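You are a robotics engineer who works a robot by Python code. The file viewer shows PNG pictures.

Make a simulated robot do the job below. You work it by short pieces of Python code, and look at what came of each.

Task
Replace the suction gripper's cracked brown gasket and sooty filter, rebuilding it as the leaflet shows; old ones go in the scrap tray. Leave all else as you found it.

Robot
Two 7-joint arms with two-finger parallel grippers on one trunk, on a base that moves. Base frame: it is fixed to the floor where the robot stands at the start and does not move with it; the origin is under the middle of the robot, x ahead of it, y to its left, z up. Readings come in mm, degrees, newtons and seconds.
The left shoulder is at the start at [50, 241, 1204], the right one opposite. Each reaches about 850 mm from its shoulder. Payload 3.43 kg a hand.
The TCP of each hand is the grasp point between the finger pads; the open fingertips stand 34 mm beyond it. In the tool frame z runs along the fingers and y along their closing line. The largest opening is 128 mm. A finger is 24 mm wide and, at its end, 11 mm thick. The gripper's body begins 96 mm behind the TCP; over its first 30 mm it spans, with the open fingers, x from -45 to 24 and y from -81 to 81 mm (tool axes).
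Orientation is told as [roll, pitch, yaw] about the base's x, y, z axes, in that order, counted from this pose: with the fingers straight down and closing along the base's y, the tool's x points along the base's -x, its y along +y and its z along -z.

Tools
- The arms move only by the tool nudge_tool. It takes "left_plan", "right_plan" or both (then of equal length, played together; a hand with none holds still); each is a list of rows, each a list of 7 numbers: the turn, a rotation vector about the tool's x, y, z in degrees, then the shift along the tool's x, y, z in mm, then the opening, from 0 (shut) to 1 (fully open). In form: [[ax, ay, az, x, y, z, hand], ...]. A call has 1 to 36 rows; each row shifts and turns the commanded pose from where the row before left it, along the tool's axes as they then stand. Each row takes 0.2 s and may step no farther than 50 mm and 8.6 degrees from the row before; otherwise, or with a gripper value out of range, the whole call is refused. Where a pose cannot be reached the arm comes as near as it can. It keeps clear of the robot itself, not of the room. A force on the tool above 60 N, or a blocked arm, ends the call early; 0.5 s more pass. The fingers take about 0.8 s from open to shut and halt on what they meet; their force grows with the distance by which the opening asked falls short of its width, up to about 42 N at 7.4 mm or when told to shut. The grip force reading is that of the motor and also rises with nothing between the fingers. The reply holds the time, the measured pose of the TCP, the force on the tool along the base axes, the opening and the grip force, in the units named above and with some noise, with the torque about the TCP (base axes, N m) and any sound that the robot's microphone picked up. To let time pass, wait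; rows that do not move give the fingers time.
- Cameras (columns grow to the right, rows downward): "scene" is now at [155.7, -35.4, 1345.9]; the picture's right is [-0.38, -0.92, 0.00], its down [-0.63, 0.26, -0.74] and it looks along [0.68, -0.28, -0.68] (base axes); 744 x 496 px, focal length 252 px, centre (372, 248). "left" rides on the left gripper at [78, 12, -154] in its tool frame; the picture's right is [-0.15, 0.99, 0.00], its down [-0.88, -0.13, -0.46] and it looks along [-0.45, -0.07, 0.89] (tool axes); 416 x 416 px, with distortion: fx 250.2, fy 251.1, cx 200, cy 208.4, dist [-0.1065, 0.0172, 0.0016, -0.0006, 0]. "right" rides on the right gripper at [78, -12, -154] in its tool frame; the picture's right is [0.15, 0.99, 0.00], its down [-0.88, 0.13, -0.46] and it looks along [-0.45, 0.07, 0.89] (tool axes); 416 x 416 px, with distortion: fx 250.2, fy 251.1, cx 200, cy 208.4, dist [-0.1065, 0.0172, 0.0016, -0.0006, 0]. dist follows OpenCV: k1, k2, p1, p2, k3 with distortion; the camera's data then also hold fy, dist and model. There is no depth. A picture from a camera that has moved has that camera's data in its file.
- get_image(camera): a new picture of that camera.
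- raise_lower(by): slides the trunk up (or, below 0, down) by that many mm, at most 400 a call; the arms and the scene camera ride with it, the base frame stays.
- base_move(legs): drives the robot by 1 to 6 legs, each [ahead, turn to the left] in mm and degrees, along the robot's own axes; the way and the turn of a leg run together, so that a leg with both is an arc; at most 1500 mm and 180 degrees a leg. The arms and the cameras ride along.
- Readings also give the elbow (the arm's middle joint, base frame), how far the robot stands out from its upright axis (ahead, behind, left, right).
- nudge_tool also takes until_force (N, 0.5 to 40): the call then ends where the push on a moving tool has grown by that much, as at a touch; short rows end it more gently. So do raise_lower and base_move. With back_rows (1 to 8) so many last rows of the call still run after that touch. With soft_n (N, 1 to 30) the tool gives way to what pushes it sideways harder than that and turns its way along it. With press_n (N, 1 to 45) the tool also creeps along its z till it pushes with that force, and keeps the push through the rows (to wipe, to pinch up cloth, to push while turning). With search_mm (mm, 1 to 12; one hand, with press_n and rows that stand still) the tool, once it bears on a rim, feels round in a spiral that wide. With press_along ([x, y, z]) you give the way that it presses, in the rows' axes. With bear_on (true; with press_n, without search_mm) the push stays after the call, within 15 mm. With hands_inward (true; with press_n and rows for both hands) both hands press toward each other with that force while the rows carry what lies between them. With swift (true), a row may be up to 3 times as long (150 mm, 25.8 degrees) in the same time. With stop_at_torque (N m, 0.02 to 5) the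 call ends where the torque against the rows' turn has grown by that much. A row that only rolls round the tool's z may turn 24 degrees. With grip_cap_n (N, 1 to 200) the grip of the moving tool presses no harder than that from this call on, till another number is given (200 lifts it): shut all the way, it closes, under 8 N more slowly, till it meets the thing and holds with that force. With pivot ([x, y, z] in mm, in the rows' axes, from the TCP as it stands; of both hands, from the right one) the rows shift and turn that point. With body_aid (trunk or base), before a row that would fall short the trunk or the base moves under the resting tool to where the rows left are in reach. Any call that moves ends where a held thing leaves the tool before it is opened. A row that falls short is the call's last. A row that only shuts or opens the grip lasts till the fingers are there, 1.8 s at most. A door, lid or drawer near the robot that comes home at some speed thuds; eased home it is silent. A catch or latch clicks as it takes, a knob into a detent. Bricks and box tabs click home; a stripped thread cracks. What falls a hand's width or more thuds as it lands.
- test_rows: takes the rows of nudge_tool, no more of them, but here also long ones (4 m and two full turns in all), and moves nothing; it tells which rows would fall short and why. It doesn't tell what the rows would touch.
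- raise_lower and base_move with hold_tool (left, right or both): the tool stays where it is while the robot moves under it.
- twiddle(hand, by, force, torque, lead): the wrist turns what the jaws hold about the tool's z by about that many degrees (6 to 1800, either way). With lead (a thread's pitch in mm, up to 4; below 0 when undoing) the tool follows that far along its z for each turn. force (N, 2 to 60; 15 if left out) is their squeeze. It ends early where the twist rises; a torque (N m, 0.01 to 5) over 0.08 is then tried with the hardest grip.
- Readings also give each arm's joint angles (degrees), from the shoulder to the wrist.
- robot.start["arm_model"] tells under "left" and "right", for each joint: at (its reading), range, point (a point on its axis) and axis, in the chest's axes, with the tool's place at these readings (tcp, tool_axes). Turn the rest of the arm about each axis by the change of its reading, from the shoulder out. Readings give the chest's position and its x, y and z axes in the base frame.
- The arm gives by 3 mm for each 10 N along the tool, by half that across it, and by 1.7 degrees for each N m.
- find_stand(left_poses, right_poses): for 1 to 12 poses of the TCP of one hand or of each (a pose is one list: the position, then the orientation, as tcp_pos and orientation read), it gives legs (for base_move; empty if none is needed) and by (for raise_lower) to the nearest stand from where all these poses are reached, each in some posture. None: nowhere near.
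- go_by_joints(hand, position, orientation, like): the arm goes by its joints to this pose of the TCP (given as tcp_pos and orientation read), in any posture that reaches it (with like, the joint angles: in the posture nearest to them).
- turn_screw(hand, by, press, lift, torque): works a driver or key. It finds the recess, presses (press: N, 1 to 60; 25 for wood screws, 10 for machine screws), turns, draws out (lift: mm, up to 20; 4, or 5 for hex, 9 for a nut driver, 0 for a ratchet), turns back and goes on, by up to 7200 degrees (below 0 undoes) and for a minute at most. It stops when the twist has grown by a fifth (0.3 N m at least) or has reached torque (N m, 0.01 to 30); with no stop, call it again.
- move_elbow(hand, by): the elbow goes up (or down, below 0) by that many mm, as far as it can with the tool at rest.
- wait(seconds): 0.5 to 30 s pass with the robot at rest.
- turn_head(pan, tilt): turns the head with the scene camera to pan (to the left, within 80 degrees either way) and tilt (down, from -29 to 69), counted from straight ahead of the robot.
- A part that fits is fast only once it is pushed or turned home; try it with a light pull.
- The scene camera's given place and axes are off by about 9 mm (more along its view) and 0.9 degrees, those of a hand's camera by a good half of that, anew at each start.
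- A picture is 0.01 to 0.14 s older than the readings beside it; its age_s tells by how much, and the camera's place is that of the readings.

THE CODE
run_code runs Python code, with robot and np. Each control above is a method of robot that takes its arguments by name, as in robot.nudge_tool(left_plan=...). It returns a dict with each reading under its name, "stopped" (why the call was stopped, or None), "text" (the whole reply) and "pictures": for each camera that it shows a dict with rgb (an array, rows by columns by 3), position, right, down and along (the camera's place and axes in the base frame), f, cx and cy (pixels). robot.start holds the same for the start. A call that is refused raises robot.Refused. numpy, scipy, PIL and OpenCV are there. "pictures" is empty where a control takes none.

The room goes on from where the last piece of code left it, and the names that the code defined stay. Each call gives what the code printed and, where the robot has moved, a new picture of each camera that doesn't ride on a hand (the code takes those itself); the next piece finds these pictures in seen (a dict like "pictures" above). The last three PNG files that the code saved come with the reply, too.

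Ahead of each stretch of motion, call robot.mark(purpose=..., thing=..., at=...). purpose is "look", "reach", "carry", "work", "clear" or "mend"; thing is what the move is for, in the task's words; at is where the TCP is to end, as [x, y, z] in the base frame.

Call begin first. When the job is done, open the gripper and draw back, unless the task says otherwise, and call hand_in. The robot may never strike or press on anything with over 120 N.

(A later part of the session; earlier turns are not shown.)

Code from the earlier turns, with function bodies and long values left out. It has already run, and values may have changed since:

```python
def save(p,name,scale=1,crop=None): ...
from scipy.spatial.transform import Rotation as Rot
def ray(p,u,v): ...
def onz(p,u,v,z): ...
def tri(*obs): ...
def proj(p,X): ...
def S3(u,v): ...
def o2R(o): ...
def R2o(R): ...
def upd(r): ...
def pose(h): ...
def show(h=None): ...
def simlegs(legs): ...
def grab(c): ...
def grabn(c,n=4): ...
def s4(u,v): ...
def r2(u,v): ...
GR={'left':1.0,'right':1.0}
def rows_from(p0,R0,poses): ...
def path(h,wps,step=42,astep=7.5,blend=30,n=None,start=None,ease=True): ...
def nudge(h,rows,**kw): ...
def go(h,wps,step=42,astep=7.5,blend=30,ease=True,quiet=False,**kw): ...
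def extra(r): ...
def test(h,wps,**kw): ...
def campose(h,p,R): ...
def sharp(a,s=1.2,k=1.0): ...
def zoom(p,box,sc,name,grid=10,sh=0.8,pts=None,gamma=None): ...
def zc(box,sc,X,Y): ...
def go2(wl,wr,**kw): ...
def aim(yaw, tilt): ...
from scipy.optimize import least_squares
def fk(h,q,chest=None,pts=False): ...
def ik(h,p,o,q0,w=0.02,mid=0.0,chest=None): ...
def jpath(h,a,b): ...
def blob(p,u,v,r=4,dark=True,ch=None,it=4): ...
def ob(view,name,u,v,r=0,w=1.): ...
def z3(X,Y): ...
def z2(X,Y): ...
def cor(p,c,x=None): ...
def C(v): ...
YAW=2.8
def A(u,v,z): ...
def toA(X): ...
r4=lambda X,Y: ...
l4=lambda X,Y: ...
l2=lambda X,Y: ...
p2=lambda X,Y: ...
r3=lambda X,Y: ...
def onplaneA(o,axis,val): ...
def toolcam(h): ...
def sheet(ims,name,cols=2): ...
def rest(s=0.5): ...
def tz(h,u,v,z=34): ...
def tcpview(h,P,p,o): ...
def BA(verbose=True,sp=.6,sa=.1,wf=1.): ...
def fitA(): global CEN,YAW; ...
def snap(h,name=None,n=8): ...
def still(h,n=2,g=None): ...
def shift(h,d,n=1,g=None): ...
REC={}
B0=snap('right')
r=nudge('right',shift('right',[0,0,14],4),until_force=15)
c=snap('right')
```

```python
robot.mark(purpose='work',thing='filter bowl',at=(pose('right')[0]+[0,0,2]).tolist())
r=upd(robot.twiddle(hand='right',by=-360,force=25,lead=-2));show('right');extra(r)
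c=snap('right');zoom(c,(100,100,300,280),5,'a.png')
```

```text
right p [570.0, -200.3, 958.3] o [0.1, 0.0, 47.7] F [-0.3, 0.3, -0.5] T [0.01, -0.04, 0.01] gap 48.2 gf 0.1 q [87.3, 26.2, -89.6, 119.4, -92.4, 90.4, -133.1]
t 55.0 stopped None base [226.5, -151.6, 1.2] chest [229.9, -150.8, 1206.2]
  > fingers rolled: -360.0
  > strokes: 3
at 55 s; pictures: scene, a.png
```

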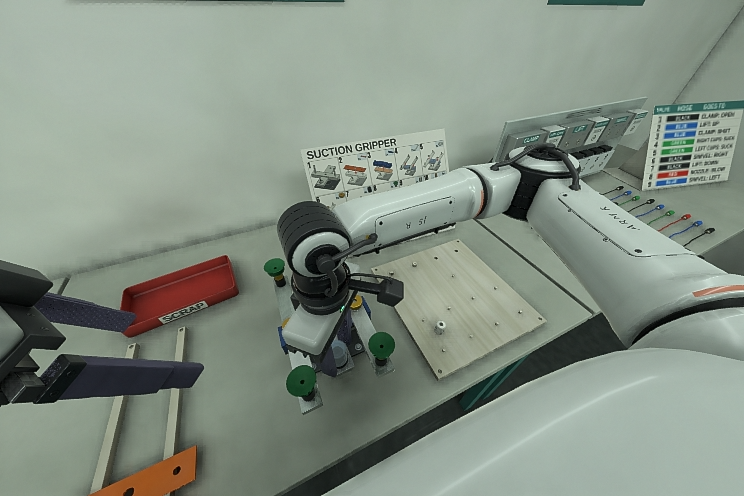

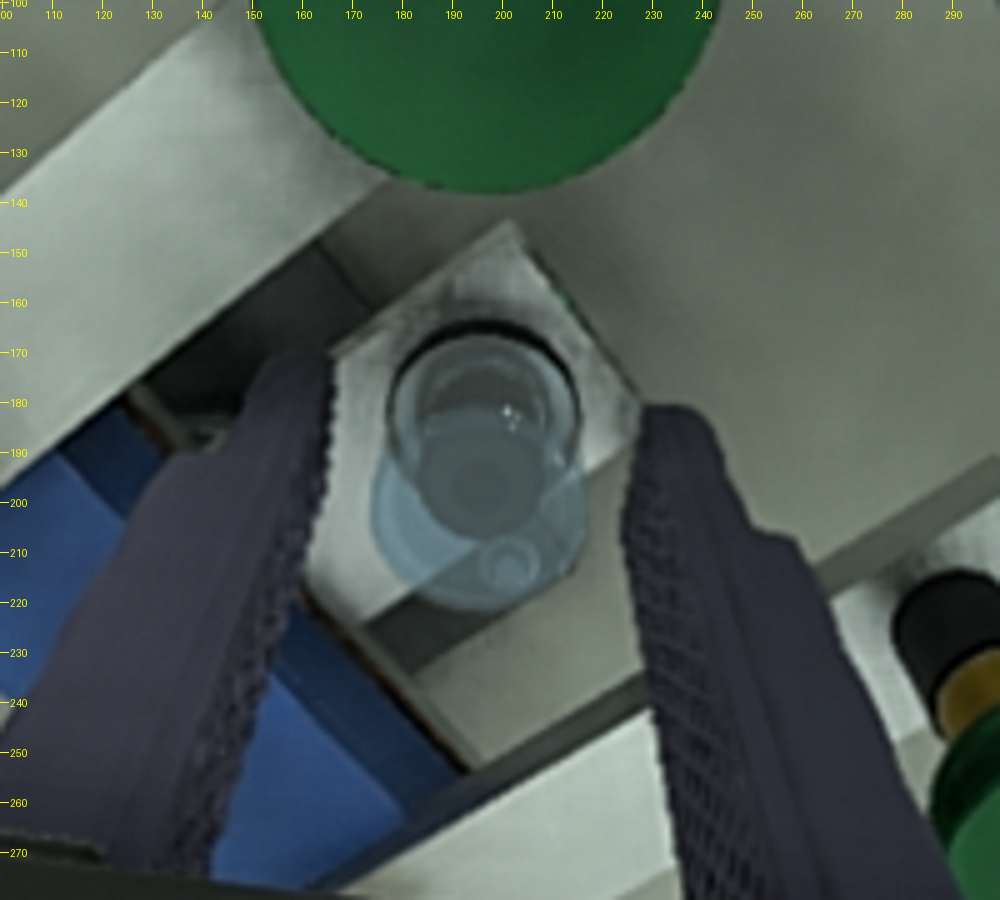

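```python
from scipy.ndimage import map_coordinates,gaussian_filter
def circ(X,r,a0=0,a1=360,n=24):
    t=np.radians(np.linspace(a0,a1,n,endpoint=(a1-a0)<360));return np.array(X)+r*np.c_[np.cos(t),np.sin(t),0*t]
def seg(a,b,n=10): return np.linspace(a,b,n)
def edges(c,P3,w=2.5):
    """sub-pixel edge points near the projected curve; returns points, normals, strength"""
    uv=proj(c,P3);t=np.gradient(uv,axis=0);t/=np.linalg.norm(t,axis=1)[:,None];n=np.c_[-t[:,1],t[:,0]]
    a=np.asarray(c['rgb']).astype(float);s=np.arange(-w-.5,w+.51,.1);out=[];st=[]
    for p,nn,tt in zip(uv,n,t):
        pr=0
        for k in(-.7,0,.7):
            q=p+k*tt+s[:,None]*nn;pr=pr+np.stack([map_coordinates(a[...,i],[q[:,1],q[:,0]],order=3,prefilter=False) for i in range(3)],1)/3
        g=np.linalg.norm(pr[10:]-pr[:-10],axis=1);i=g.argmax();out.append(p+s[5+i]*nn);st.append(g[i] if 0<i<len(g)-1 else 0)
    return np.array(out),n,np.array(st)
def fitmodel(views,model,x0,sig=None,ws=(3,2,1.5),thr=5,ret=False):
    """model(x,i) -> list of 3D curves seen in view i"""
    x=np.array(x0,float);x0=x.copy();sig=np.full(len(x),10.) if sig is None else np.array(sig,float)
    for w in ws:
        E=[[edges(c,P,w) for P in model(x,i)] for i,c in enumerate(views)]
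        def f(x):
            o=[]
            for i,c in enumerate(views):
                for P,(e,n,st) in zip(model(x,i),E[i]): o+=list(((proj(c,P)-e)*n).sum(1)[st>thr]/.3)
            return np.r_[o,(x-x0)/sig]
        s=least_squares(f,x,loss='cauchy',f_scale=1.5);x=s.x
    return x.round(2),round(float(np.median(np.abs(s.fun[:-len(x)]))*.3),2),len(s.fun)-len(x)
R7=snap('right','R7',12);R6=C('R6')
def mb(x,i):
    # x: platform front u, half width, v shift, bowl top z, r, ring z, ring r ; per view offsets
    off=np.array([x[7],x[8],0]) if i else np.zeros(3);a=(0,45)[i]
    L=[seg(A(x[0],-15,904),A(x[0],15,904)),seg(A(-86,x[2]-x[1],904),A(-74,x[2]-x[1],904),6),seg(A(-48,x[2]+x[1],904),A(-30,x[2]+x[1],904),6)]
    L+=[circ(A(-68,x[2],x[3]+x[9]*i),x[4],-80+a,80+a),circ(A(-68,x[2],904+x[9]*i),x[6],120+a,240+a)]
    return [l+off for l in L]
x,e,n=fitmodel([R6,R7],mb,[-90,20,0,945,16,0,16,0,0,0]);print(x,e,n)
sheet([zoom(c,(140,135,250,245),6,None,pts=proj(c,np.vstack(mb(x,i)))) for i,c in enumerate([R6,R7])],'a.png')
```

```text
[-87.41  21.69  -0.53 948.38  16.18   0.    14.13  -2.35  -0.68   6.17] 0.2 117
at 55 s; pictures: a.png
```

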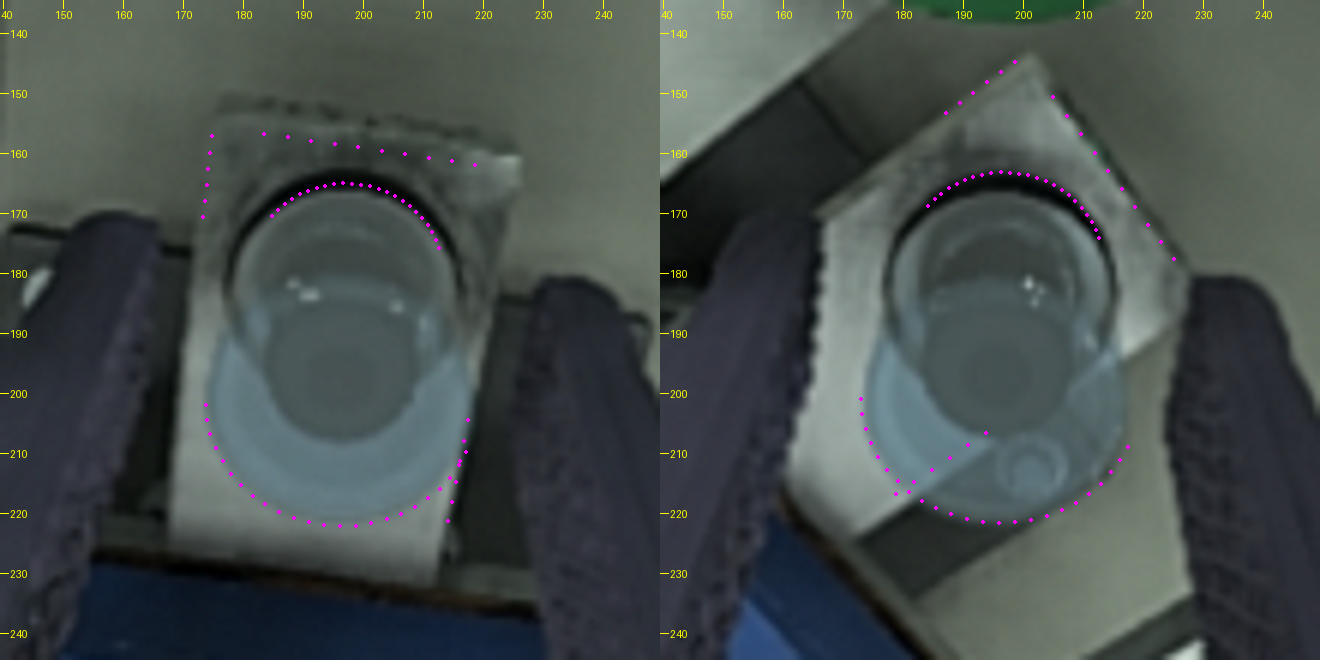

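```python
def prof(c,a,b,n=400,wd=2):
    a=np.array(a,float);b=np.array(b,float);t=(b-a)/np.linalg.norm(b-a);nn=np.array([-t[1],t[0]]);q=np.linspace(a,b,n);im=np.asarray(c['rgb']).astype(float).mean(2)
    return q,np.mean([map_coordinates(im,[(q+k*nn)[:,1],(q+k*nn)[:,0]],order=3) for k in np.linspace(-wd,wd,5)],0)
from scipy.signal import find_peaks
for nm,c in[('R6',R6),('B0',B0),('R7',R7)]:
    q,v=prof(c,(197,155),(195.5,230),751);g=np.gradient(v);pk=find_peaks(np.abs(g),height=.25)[0]
    print(nm,[(round(q[i,1],1),round(g[i]*10)) for i in pk])
```

```text
R6 [(np.float64(155.1), 13), (np.float64(156.8), -10), (np.float64(159.0), -6), (np.float64(162.6), -23), (np.float64(166.3), 44), (np.float64(167.8), -7), (np.float64(168.8), 3), (np.float64(171.7), 4), (np.float64(174.3), -8), (np.float64(180.5), 8), (np.float64(184.2), -4), (np.float64(208.3), 15), (np.float64(215.6), 4), (np.float64(218.4), -3), (np.float64(220.4), -6), (np.float64(221.6), 6), (np.float64(224.4), -12), (np.float64(226.6), -10), (np.float64(228.4), -12)]
B0 [(np.float64(156.8), -5), (np.float64(158.6), -7), (np.float64(162.1), -19), (np.float64(165.4), 43), (np.float64(166.9), -4), (np.float64(168.5), 3), (np.float64(170.4), 4), (np.float64(173.2), -8), (np.float64(179.7), 8), (np.float64(183.4), -5), (np.float64(207.4), 15), (np.float64(214.7), 3), (np.float64(217.3), -3), (np.float64(219.4), -6), (np.float64(220.7), 6), (np.float64(223.5), -11), (np.float64(226.7), -11), (np.float64(229.5), -26)]
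R7 [(np.float64(156.8), -7), (np.float64(159.3), -15), (np.float64(163.4), -25), (np.float64(166.5), 36), (np.float64(171.2), 8), (np.float64(172.8), -9), (np.float64(180.9), 8), (np.float64(202.5), 3), (np.float64(207.5), 11), (np.float64(209.8), -4), (np.float64(216.3), -3), (np.float64(218.4), 3), (np.float64(221.5), -17), (np.float64(226.1), 14)]
at 55 s; pictures: none, as the robot has not moved
```

```python
p=pose('right')[0];d=np.array([570.8,-200.8,955.6])-p
robot.mark(purpose='work',thing='filter bowl',at=[570.8,-200.8,975])
r=nudge('right',shift('right',d,1,42)+still('right',3,0),grip_cap_n=200);show('right')
REC['bowl']=pose('right');B1=snap('right')
r=nudge('right',shift('right',[0,0,18],9),until_force=36);show('right');extra(r)
c=snap('right');sheet([zoom(B1,(130,120,270,260),4,None),zoom(c,(130,120,270,260),4,None)],'a.png')
```

```text
right p [570.6, -200.0, 954.8] o [0.3, 0.0, 47.8] F [-2.1, 2.1, -0.4] T [0.09, 0.04, -0.01] gap 30.7 gf 42.5 q [87.0, 26.3, -89.7, 119.1, -92.6, 90.1, -133.5]
t 56.1 stopped None base [226.5, -151.6, 1.2] chest [229.7, -150.6, 1206.2]
right p [570.5, -200.5, 957.0] o [0.2, 0.3, 47.7] F [-0.1, 0.8, 1.9] T [-0.19, 0.18, 0.02] gap 30.7 gf 42.0 q [87.0, 26.0, -89.6, 119.0, -92.4, 90.6, -133.3]
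t 58.5 stopped stopped in row 9 (right hand): the force on the tool changed by as much as was asked; the commanded pose now lies on the row's line, as far along as the tool got base [226.5, -151.7, 1.2] chest [230.0, -150.7, 1206.7]
  > right joints allow a turn about the tool's z of: [310.0, -30.0]
  > stopped in row 9 (right hand): the force on the tool changed by as much as was asked; the commanded pose now lies on the row's line, as far along as the tool got
at 59 s; pictures: scene, a.png
```

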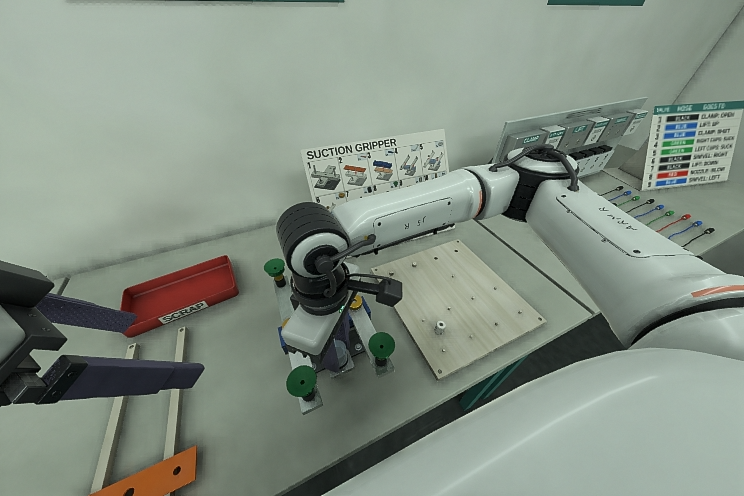

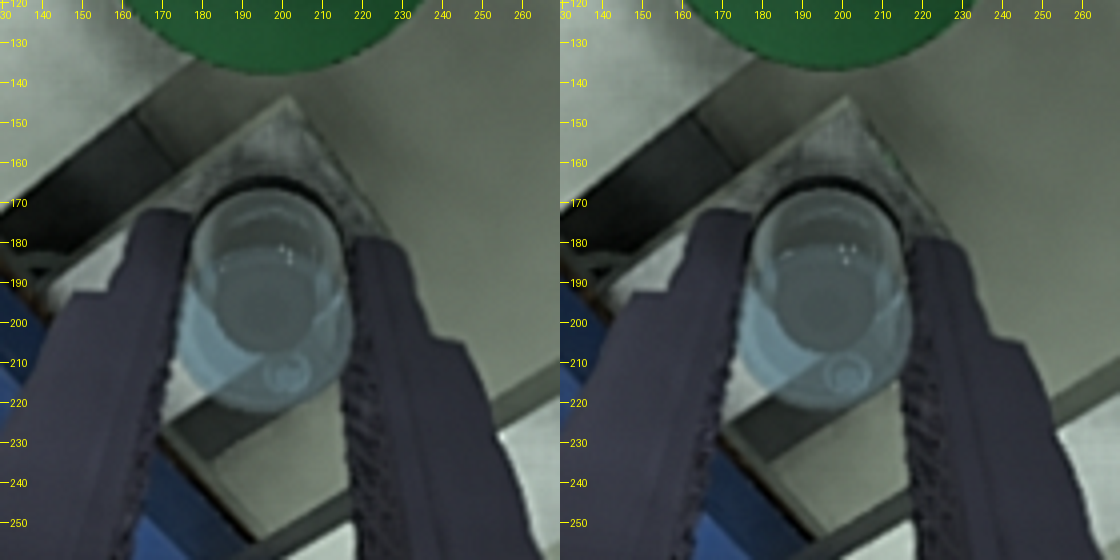

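```python
B2=c
for nm,c in[('B0',B0),('B1',B1),('B2',B2)]:
    q,v=prof(c,(197,155),(195.5,230),751,wd=1.5);g=np.gradient(v);pk=find_peaks(np.abs(g),height=.4)[0]
    print(nm,[(float(round(q[i,1],1)),round(g[i]*10)) for i in pk])
sheet([zoom(k,(165,150,230,230),9,None,gamma=.8) for k in(B0,B1)],'a.png')
print(r['text'])
```

```text
B0 [(156.7, -5), (158.6, -7), (162.0, -18), (165.4, 43), (170.4, 4), (173.3, -7), (179.7, 8), (183.5, -5), (207.4, 15), (219.4, -6), (220.7, 6), (223.6, -11), (227.1, -11), (229.5, -26)]
B1 [(157.4, -8), (159.3, -10), (161.8, -9), (163.5, -25), (166.6, 32), (171.2, 9), (172.9, -7), (174.1, -6), (181.4, 9), (207.7, 9), (220.9, -7), (222.5, -18), (226.4, 18)]
B2 [(159.2, -10), (163.5, -26), (166.5, 34), (171.3, 8), (174.1, -7), (180.6, 9), (207.7, 12), (216.8, -5), (221.6, -16), (226.5, 17)]
clock: 58.5
left_tcp_pos: [589.4, 14.3, 1094.2]
left_orientation: [-0.1, -22.3, -50.2]
left_force: [0.1, -0.6, 0.0]
left_wrist_torque: [0.0, -0.01, 0.0]
left_finger_gap: 128.1
left_gripper_force: 0.1
left_joint angles: [108.1, 61.2, -85.2, 132.7, -77.6, 78.3, -158.0]
left_elbow: [422.1, 357.8, 1258.3]
right_tcp_pos: [570.5, -200.5, 957.0]
right_orientation: [0.2, 0.3, 47.7]
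right_force: [-0.1, 0.8, 1.9]
right_wrist_torque: [-0.19, 0.18, 0.02]
right_finger_gap: 30.7
right_gripper_force: 42.0
right_joint angles: [87.0, 26.0, -89.6, 119.0, -92.4, 90.6, -133.3]
right_elbow: [576.2, -500.8, 1190.5]
right joints allow a turn about the tool's z of: [310.0, -30.0]
trunk travel left (down, up): [-376.0, 25.0]
robot x, y, heading: [226.5, -151.7, 1.2]
stands out: [439.0, 280.0, 563.0, 412.0]
chest position: [230.0, -150.7, 1206.7]
chest axes: [[0.9997, 0.0259, -0.0001], [-0.0259, 0.9997, -0.0002], [0.0001, 0.0002, 1.0]]
head pan, tilt: [-22.4, 42.7]
stopped in row 9 (right hand): the force on the tool changed by as much as was asked; the commanded pose now lies on the row's line, as far along as the tool got
at 59 s; pictures: a.png
```

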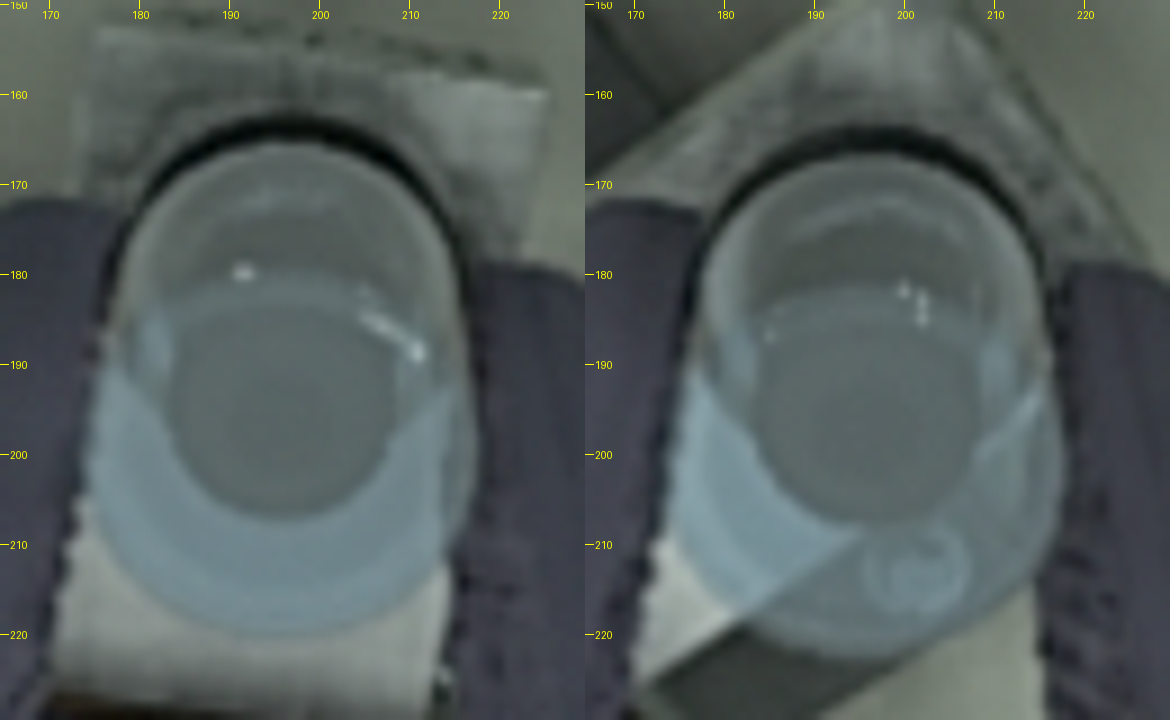

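```python
robot.mark(purpose='work',thing='filter bowl',at=(pose('right')[0]+[0,0,5]).tolist())
r=upd(robot.twiddle(hand='right',by=-900,force=20,lead=-2));show('right');extra(r)
c=snap('right');zoom(c,(100,100,300,280),5,'a.png')
```

```text
right p [568.9, -200.3, 964.9] o [-0.4, 0.5, 57.8] F [0.4, -0.8, 0.2] T [-0.01, 0.01, 0.0] gap 31.0 gf 19.5 q [83.2, 25.4, -84.1, 119.3, -94.0, 96.2, -142.9]
t 114.2 stopped it has come off its thread and is still held base [226.5, -151.6, 1.2] chest [229.9, -150.8, 1206.2]
  > fingers rolled: -730.0
  > strokes: 5
  > stopped: it has come off its thread and is still held
at 114 s; pictures: scene, a.png
```

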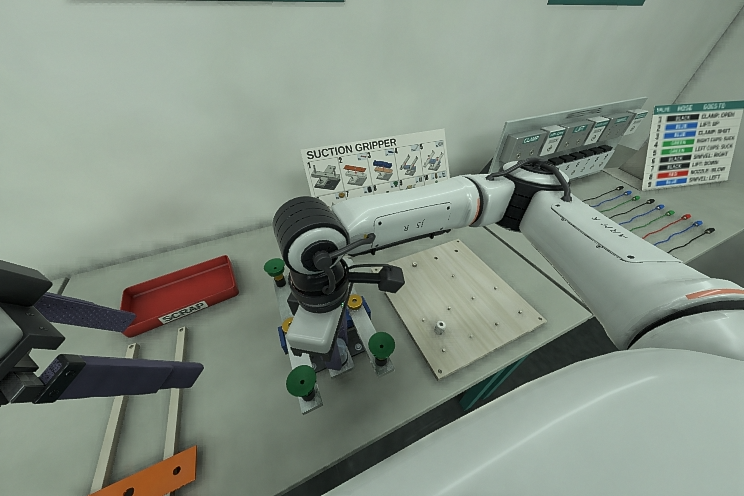

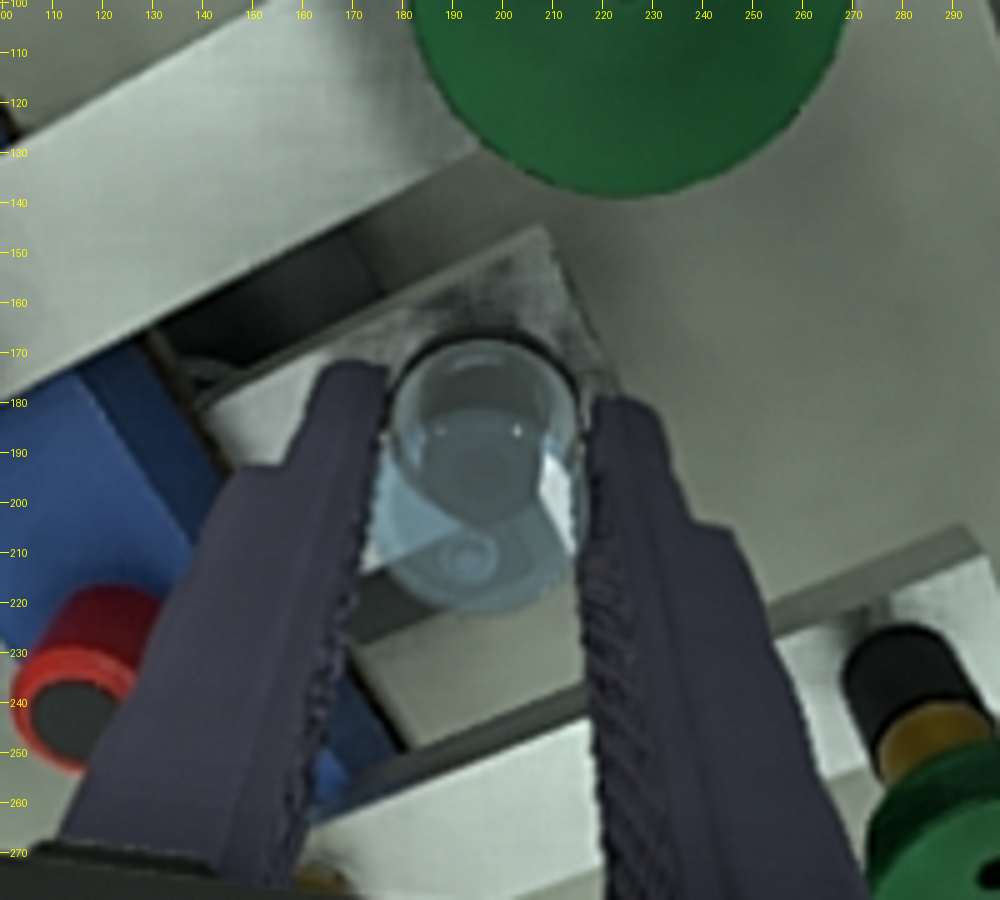

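```python
GR['right']=0
p,R=pose('right');REC['bowl_off']=(p,R)
robot.mark(purpose='carry',thing='filter bowl',at=[645,-510,913])
go('right',[(p+[0.5,0,45],None),([572,-205,1065],[0,0,45]),([630,-440,1050],[0,0,3]),([645,-510,975],None),([645,-510,926],None)],step=[14,35,45,40,25],blend=45)
c=snap('right','R8');zoom(c,(0,0,416,300),3,'a.png',20)
```

```text
right p [642.2, -510.1, 925.4] o [0.0, 0.2, 2.9] F [0.4, -0.7, 0.0] T [-0.02, 0.02, -0.02] gap 30.8 gf 41.0 q [79.9, 73.9, -85.6, 110.6, -94.5, 86.1, -144.6]
t 117.8 stopped None base [226.5, -151.6, 1.2] chest [228.2, -151.1, 1202.3]
  > right joints allow a turn about the tool's z of: [310.0, -20.0]
at 118 s; pictures: scene, a.png
```

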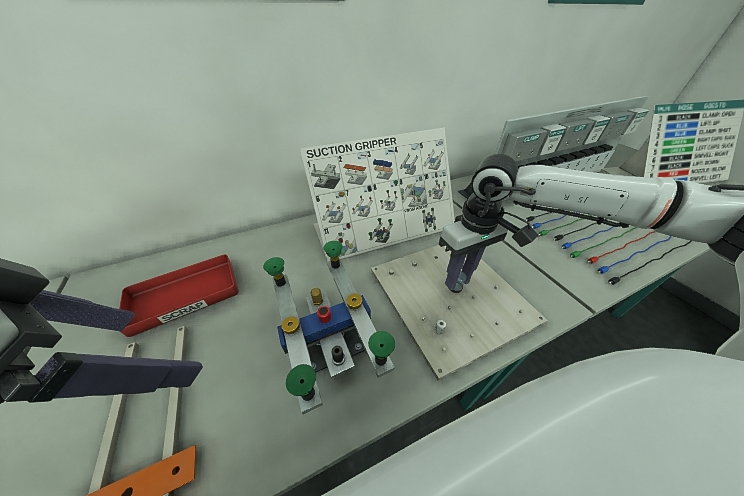

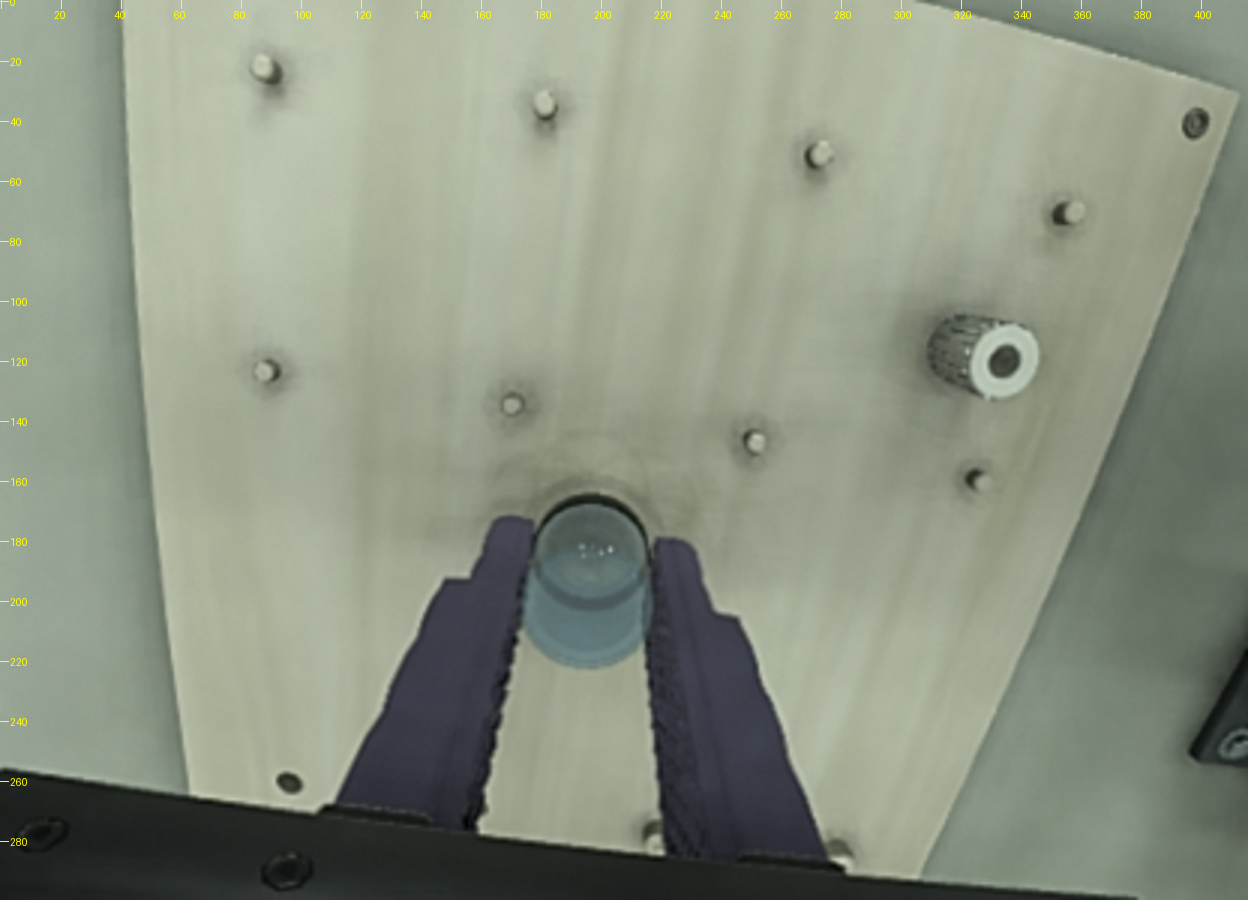

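```python
ob('R8','filt',*z3(1004,361),8);ob('R8','bFL',*z3(1195,123),6);ob('R8','h1',*z3(289,782),6)
def down(h,d,f=3,st=2.5,**kw):
    r=nudge(h,shift(h,[0,0,-d],int(np.ceil(d/st))),until_force=f,**kw);show(h);return r
r=down('right',20)
```

```text
right p [644.6, -511.0, 913.0] o [0.0, 0.2, 2.9] F [-0.4, 0.1, -0.1] T [-0.02, 0.01, -0.05] gap 30.8 gf 40.7 q [78.3, 73.4, -86.2, 109.9, -95.6, 84.3, -144.8]
t 119.7 stopped stopped in row 7 (right hand): the force on the tool changed by as much as was asked; the commanded pose now lies on the row's line, as far along as the tool got base [226.5, -151.6, 1.2] chest [228.1, -151.0, 1202.3]
at 120 s; pictures: scene
```

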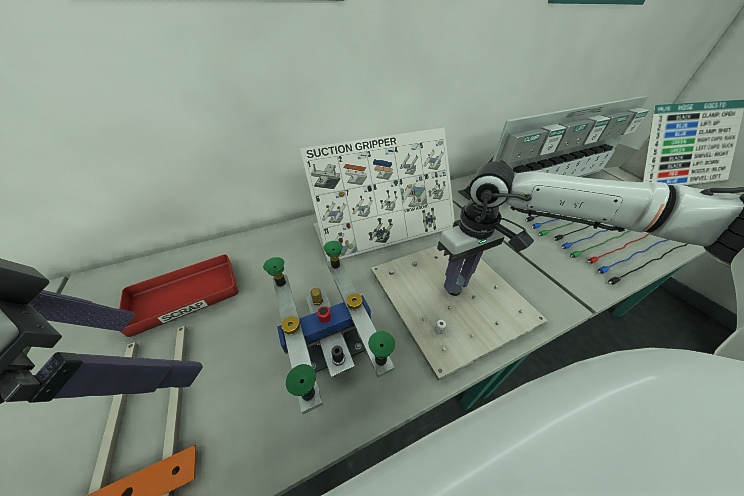

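```python
CMD={h:pose(h) for h in('left','right')}
CMD['right']=(np.array([645,-510,913.]),o2R([0,0,3]))
def apply_rows(P,rows):
    p,R=P;out=[(p,R)]
    for w in rows:
        p=p+R@np.array(w[3:6]);R=R@Rot.from_rotvec(w[:3],degrees=True).as_matrix();out.append((p,R))
    return out
def track(h,rows,r):
    tr=apply_rows(CMD[h],rows);GR[h]=rows[-1][6]
    if not r['stopped']: CMD[h]=tr[-1];return
    m,Rm=pose(h);best=None
    for (a,Ra),(b,Rb) in zip(tr[:-1],tr[1:]):
        L=(b-a)@(b-a);t=np.clip((m-a)@(b-a)/L,0,1) if L>1e-9 else 0;q=a+t*(b-a);e=np.linalg.norm(q-m)
        if best is None or e<best[0]: best=(e,q,Ra)
    same=Rot.from_matrix(best[2].T@Rm).magnitude()<np.radians(1.2)
    CMD[h]=(best[1],best[2] if same else Rm)
def nudge(h,rows,**kw):
    r=upd(robot.nudge_tool(**{h+'_plan':rows},**kw));track(h,rows,r);return r
_path=path
def path(h,wps,step=42,astep=7.5,blend=30,n=None,start=None,ease=True): return _path(h,wps,step,astep,blend,n,start or CMD[h],ease)
def shift(h,d,n=1,g=None):
    R=CMD[h][1];v=R.T@np.array(d,float)/n;return [[0,0,0,*map(float,v),GR[h] if g is None else g/128.]]*n
def sync(h): CMD[h]=pose(h)
def go2(wl,wr,**kw):
    pk={k:kw.pop(k) for k in('step','astep','blend') if k in kw}
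    n=max(len(path('left',wl,**pk)),len(path('right',wr,**pk)))
    a=path('left',wl,n=n,**pk);b=path('right',wr,n=n,**pk)
    r=upd(robot.nudge_tool(left_plan=a,right_plan=b,**kw));track('left',a,r);track('right',b,r);show();extra(r);return r
def release(h,g,n=3):
    r=nudge(h,still(h,1,g));return r
REC['bowl_park']=pose('right')
robot.mark(purpose='clear',thing='filter bowl',at=[645,-510,990])
release('right',50);show('right')
pn=A(0,-60,987.5)
robot.mark(purpose='reach',thing='right thumb nut',at=pn.tolist())
go('right',[([645,-510,1000],None),([642,-400,1055],[0,0,-35]),(pn+[0,0,62],[0,0,YAW-90],46),(pn,None)],step=[35,42,42,22],blend=35)
c=snap('right','R9');zoom(c,(60,60,340,300),4,'a.png',20,pts=proj(c,[A(0,-60,962.3)]))
```

```text
right p [644.6, -511.1, 913.0] o [0.0, 0.2, 2.9] F [-0.9, 0.3, -0.2] T [0.01, 0.01, 0.01] gap 49.9 gf 0.0 q [78.3, 73.4, -86.2, 109.9, -95.6, 84.3, -144.8]
t 120.5 stopped None base [226.5, -151.6, 1.2] chest [228.2, -151.1, 1202.3]
right p [640.6, -259.6, 988.3] o [0.1, 0.1, -87.3] F [0.5, -0.8, 0.3] T [-0.02, -0.02, -0.02] gap 47.0 gf 0.1 q [90.8, 35.3, -86.4, 110.6, -88.0, 93.5, -15.9]
t 124.5 stopped None base [226.5, -151.6, 1.2] chest [228.3, -150.9, 1199.8]
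  > right joints allow a turn about the tool's z of: [190.0, -150.0]
at 124 s; pictures: scene, a.png
```

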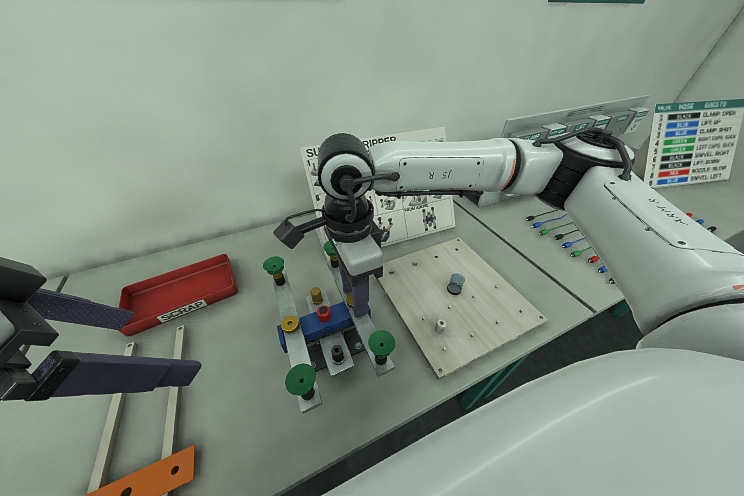

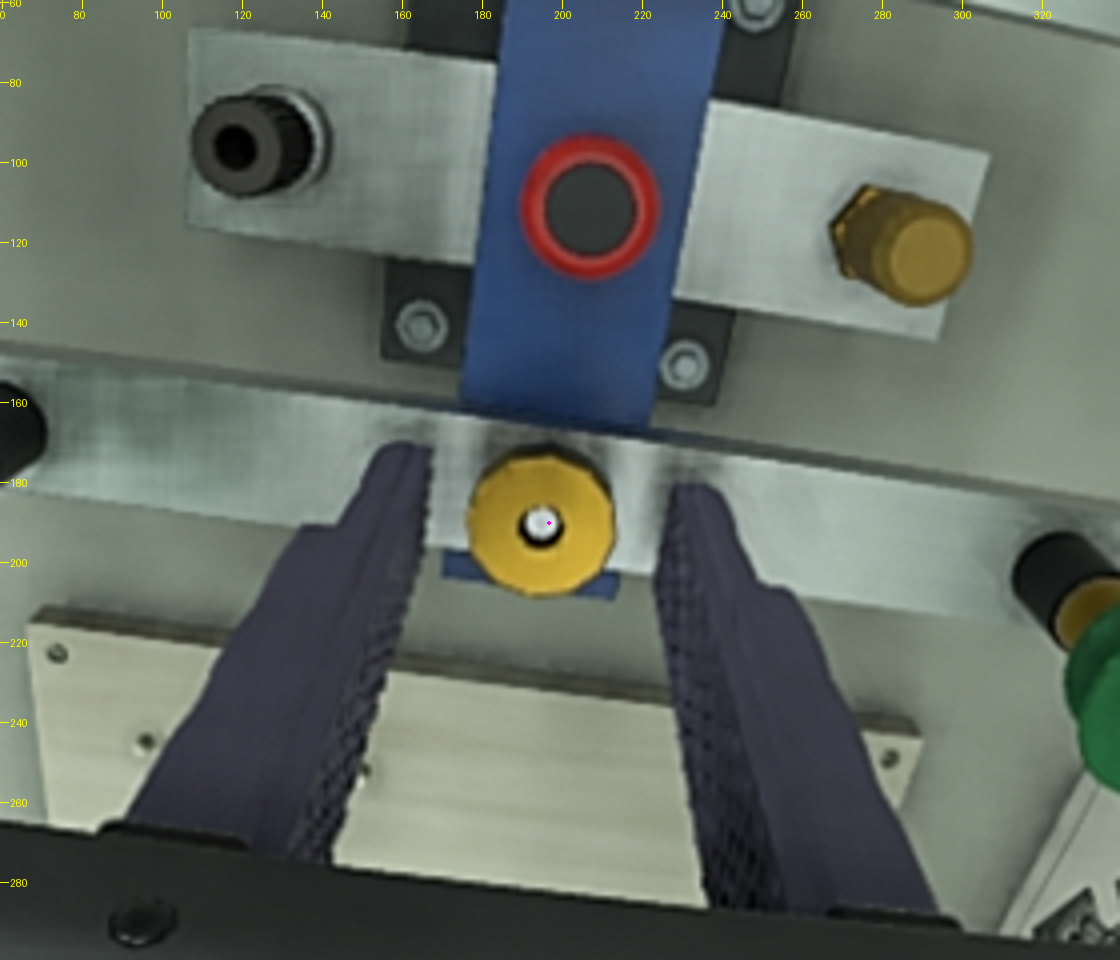

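```python
b=(60,60)
ob('R9','red',*zc(b,4,590,209),14);ob('R9','sFR',*zc(b,4,421,326));ob('R9','sBR',*zc(b,4,685,365));ob('R9','bFL',*zc(b,4,57,653),4);ob('R9','bBL',*zc(b,4,890,758),4)
ob('R9','nutR',*zc(b,4,541,526));ob('L4','nutR',*zc((70,145),7,496,718),w=.6);ob('L2','nutR',*zc((0,0),5,257,763),w=.6);ob('P2','nutR',*zc((260,235),6,566,391),w=.5)
ob('R9','sil',*zc(b,4,922,255));ob('R4','sil',*zc((130,110),8,433,1003),w=.6);ob('L4','sil',*zc((70,145),7,834,590),w=.6)
ob('R4','nutL',*zc((130,110),8,838,787),w=.6);ob('L4','nutL',*zc((70,145),7,680,446),w=.6);ob('L2','nutL',*zc((0,0),5,697,676),w=.6);ob('P2','nutL',*zc((260,235),6,184,535),w=.5)
BA(['nutR','nutL','red','filt','bFL','sil'],sp=.8);fitA()
def intool(h,X): p,R=pose(h);return (R.T@(np.array(X)-p)).round(2)
c=C('R9');x,e,n=fitmodel([c],lambda x,i:[circ([x[0],x[1],962.3],x[2],150,390,30)],[640,-258,14.5]);print(x,e,n,intool('right',[x[0],x[1],962.3]))
X=onz(c,*zc(b,4,235,147),938);print('old filter',X,toA(X))
```

```text
scene [  9.29  -1.06 -19.53  -0.58   0.66   0.63] sd [1.39 1.4  1.47 0.15 0.14 0.14]
left [ 0.    0.68  6.51 -0.16 -0.19 -0.05] sd [0.53 0.59 1.17 0.13 0.12 0.11]
right [ 4.59  1.16 -0.53  0.19 -0.17 -0.14] sd [0.42 0.51 1.12 0.11 0.1  0.09]
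bFL [ 496.3 -374.9  863.4] [0.7 0.6 1.2]
filt [ 567.8 -418.7  891.1] [0.7 0.5 1.3]
nutL [ 634.6 -138.7  961.9] [0.7 0.6 1.3]
nutR [ 640.2 -258.2  961.6] [0.6 0.7 1.5]
red [ 637.7 -198.   964.9] [0.5 0.5 1.1]
sil [ 705.4 -195.   939. ] [0.8 0.5 1.5]
cost 30.3 finger [11.3 33.7  1.5] rms 0.1 []
dv {'P0': [0.0, -0.0, 0.0], 'L0': [0.2, 0.2, -0.1], 'R0': [-0.0, 0.0, 0.0], 'P2': [0.1, 0.0, -0.1], 'L2': [-0.8, -0.1, -0.6], 'R1': [-0.4, 0.0, 0.0], 'R3': [0.3, -0.3, -0.7], 'R4': [-0.2, -0.3, 0.7], 'L4': [-0.0, -0.5, 0.0], 'R6': [0.4, -0.1, 0.1], 'R7': [0.0, 0.0, -0.0], 'R8': [-0.1, 1.0, -0.2], 'R9': [0.6, -0.3, -0.1]}
CEN [ 637.5 -197.8    0. ] YAW 2.78 red [  0.2  -0.2 964.9]
[ 639.79 -257.93   15.03] 0.11 30 [ 1.66 -0.78 26.  ]
old filter [ 568.39724637 -201.79293637  938.        ] [-69.2  -0.6 938. ]
at 124 s; pictures: none, as the robot has not moved
```

```python
def tshift(h,d,g=None,n=1): return [[0,0,0,*[float(v)/n for v in d],GR[h] if g is None else g/128.]]*n
robot.mark(purpose='work',thing='right thumb nut',at=[639.8,-258,995])
r=nudge('right',tshift('right',[1.5,-0.8,1.3],40)+still('right',1,0)+still('right',1,0),grip_cap_n=20);show('right')
REC['nutR_on']=pose('right');N0=snap('right')
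r=upd(robot.twiddle(hand='right',by=-1800,force=20,lead=-1.5));show('right');extra(r);sync('right')
c=snap('right');sheet([zoom(N0,(130,120,270,260),4,None),zoom(c,(130,120,270,260),4,None)],'a.png')
```

```text
right p [641.0, -257.5, 986.0] o [0.1, 0.0, -87.3] F [0.3, -0.3, -1.2] T [-0.01, -0.02, 0.02] gap 28.7 gf 20.6 q [90.7, 35.1, -86.5, 110.8, -88.2, 93.4, -15.5]
t 126.1 stopped None base [226.5, -151.6, 1.2] chest [228.3, -150.9, 1199.8]
right p [641.1, -258.0, 991.2] o [0.1, 0.3, 42.6] F [0.1, 0.4, 0.0] T [0.01, -0.01, 0.01] gap 45.3 gf 0.0 q [82.1, 33.7, -75.9, 110.2, -92.7, 101.5, -145.7]
t 188.2 stopped None base [226.5, -151.6, 1.2] chest [228.5, -151.0, 1200.7]
  > fingers rolled: -850.0
  > strokes: 6
at 188 s; pictures: scene, a.png
```

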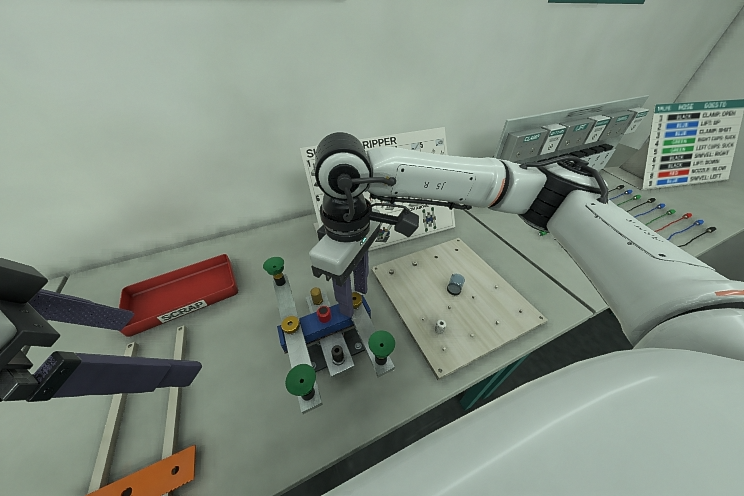

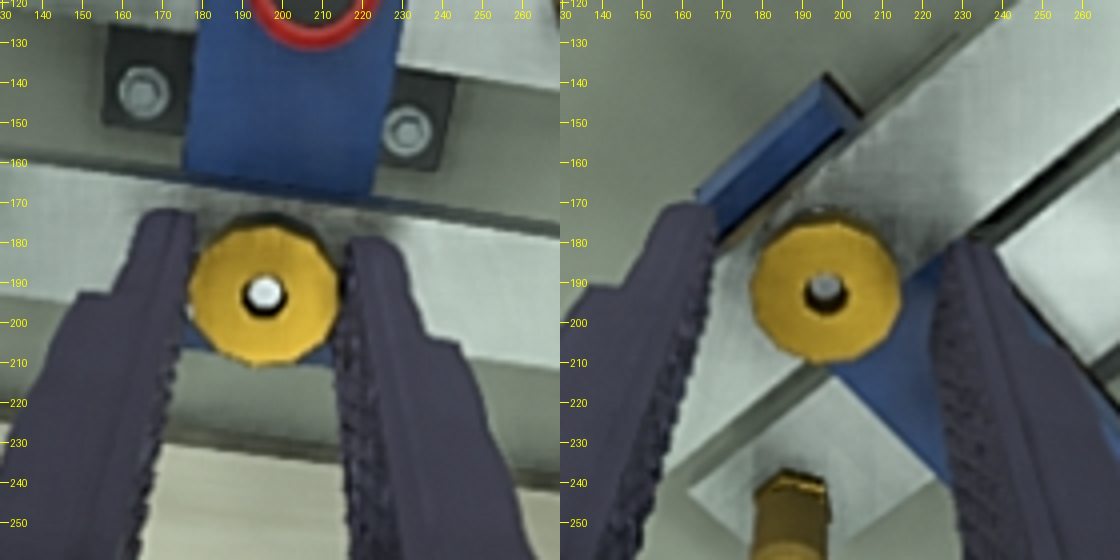

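```python
r=upd(robot.twiddle(hand='right',by=-1800,force=20,lead=-1.5));show('right');extra(r);sync('right')
c=snap('right');s=snap('scene');sheet([zoom(c,(130,120,270,260),4,None),zoom(s,(320,270,390,340),8,None)],'a.png')
```

```text
right p [640.5, -257.6, 994.2] o [-0.4, -0.2, -88.5] F [0.2, 0.5, -1.1] T [0.02, 0.01, 0.0] gap 44.9 gf 0.1 q [82.8, 33.9, -77.5, 110.1, -92.3, 100.3, -14.6]
t 269.1 stopped None base [226.5, -151.6, 1.2] chest [228.0, -151.0, 1208.3]
  > fingers rolled: -829.0
  > strokes: 7
at 269 s; pictures: scene, a.png
```

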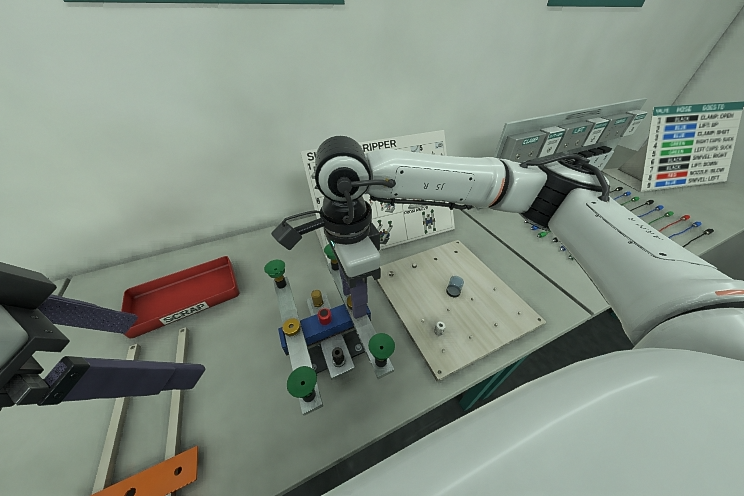

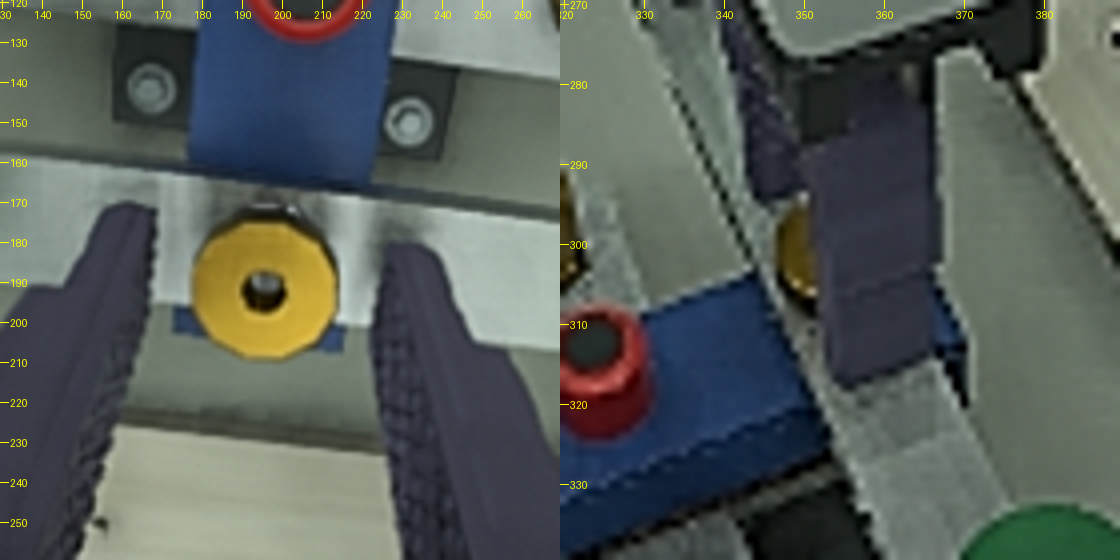

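```python
r=upd(robot.twiddle(hand='right',by=-1080,force=20,lead=-1.0));show('right');extra(r);sync('right')
c=snap('right');s=snap('scene');sheet([zoom(c,(130,120,270,260),4,None),zoom(s,(320,270,390,340),8,None)],'a.png')
```

```text
right p [640.3, -257.4, 999.2] o [-0.1, -0.6, -115.0] F [-0.3, -0.2, -0.6] T [-0.01, 0.02, 0.0] gap 44.6 gf 0.0 q [83.7, 33.6, -77.9, 110.1, -91.9, 100.5, 12.2]
t 342.3 stopped None base [226.5, -151.6, 1.2] chest [228.0, -151.0, 1208.1]
  > fingers rolled: -753.0
  > strokes: 7
at 342 s; pictures: scene, a.png
```

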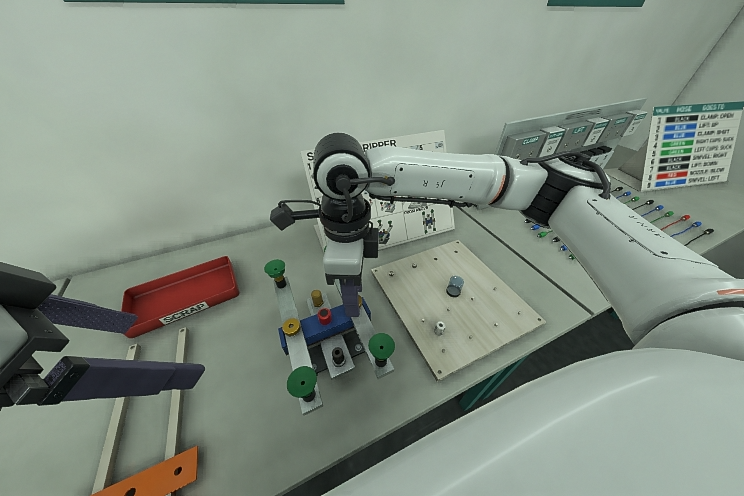

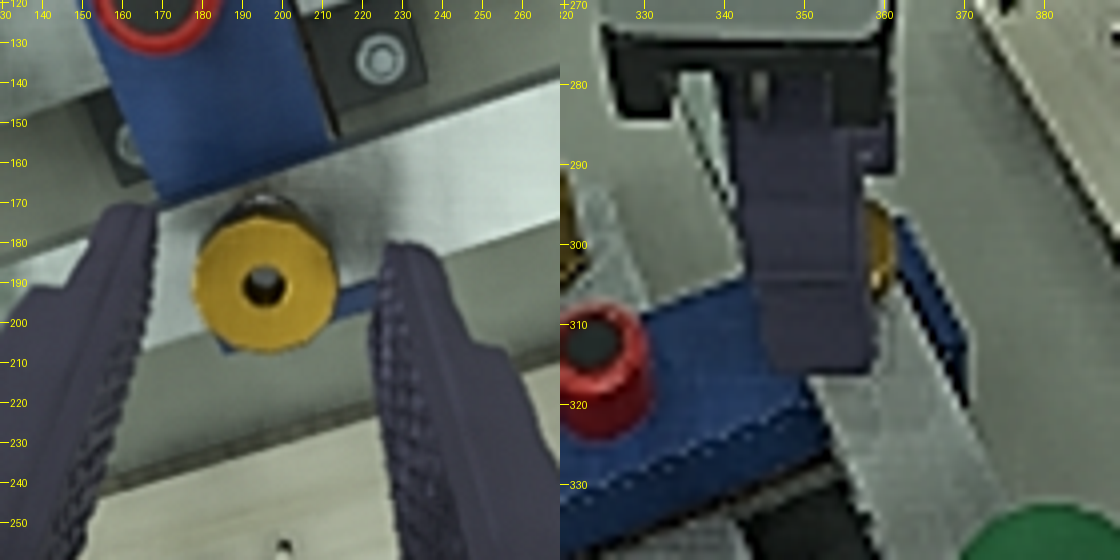

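```python
p,R=pose('right');GR['right']=44.6/128
rows=rows_from(p,R,[([640.6,-257.6,994.5],o2R([0,0,-115]),38/128)])+still('right',2,0)
r=nudge('right',rows,grip_cap_n=20);show('right')
r=upd(robot.twiddle(hand='right',by=-720,force=20,lead=-1.25));show('right');extra(r);sync('right')
c=snap('right');s=snap('scene');sheet([zoom(c,(130,120,270,260),4,None),zoom(s,(320,270,390,340),8,None)],'a.png')
```

```text
right p [641.2, -256.9, 992.7] o [0.2, -0.2, -114.9] F [-2.2, 0.7, 1.0] T [0.04, 0.16, -0.07] gap 28.4 gf 19.9 q [83.0, 34.0, -78.1, 110.4, -92.7, 99.7, 12.0]
t 344.0 stopped None base [226.5, -151.6, 1.2] chest [227.8, -150.9, 1208.1]
right p [639.6, -258.8, 997.8] o [0.0, -0.5, -113.9] F [-0.5, 0.3, 0.1] T [0.0, 0.01, 0.0] gap 29.0 gf 20.3 q [82.1, 33.7, -76.5, 110.4, -93.0, 101.2, 11.0]
t 390.1 stopped it has come off its thread and is still held base [226.5, -151.6, 1.2] chest [228.9, -152.0, 1210.7]
  > fingers rolled: -362.0
  > strokes: 6
  > stopped: it has come off its thread and is still held
at 390 s; pictures: scene, a.png
```

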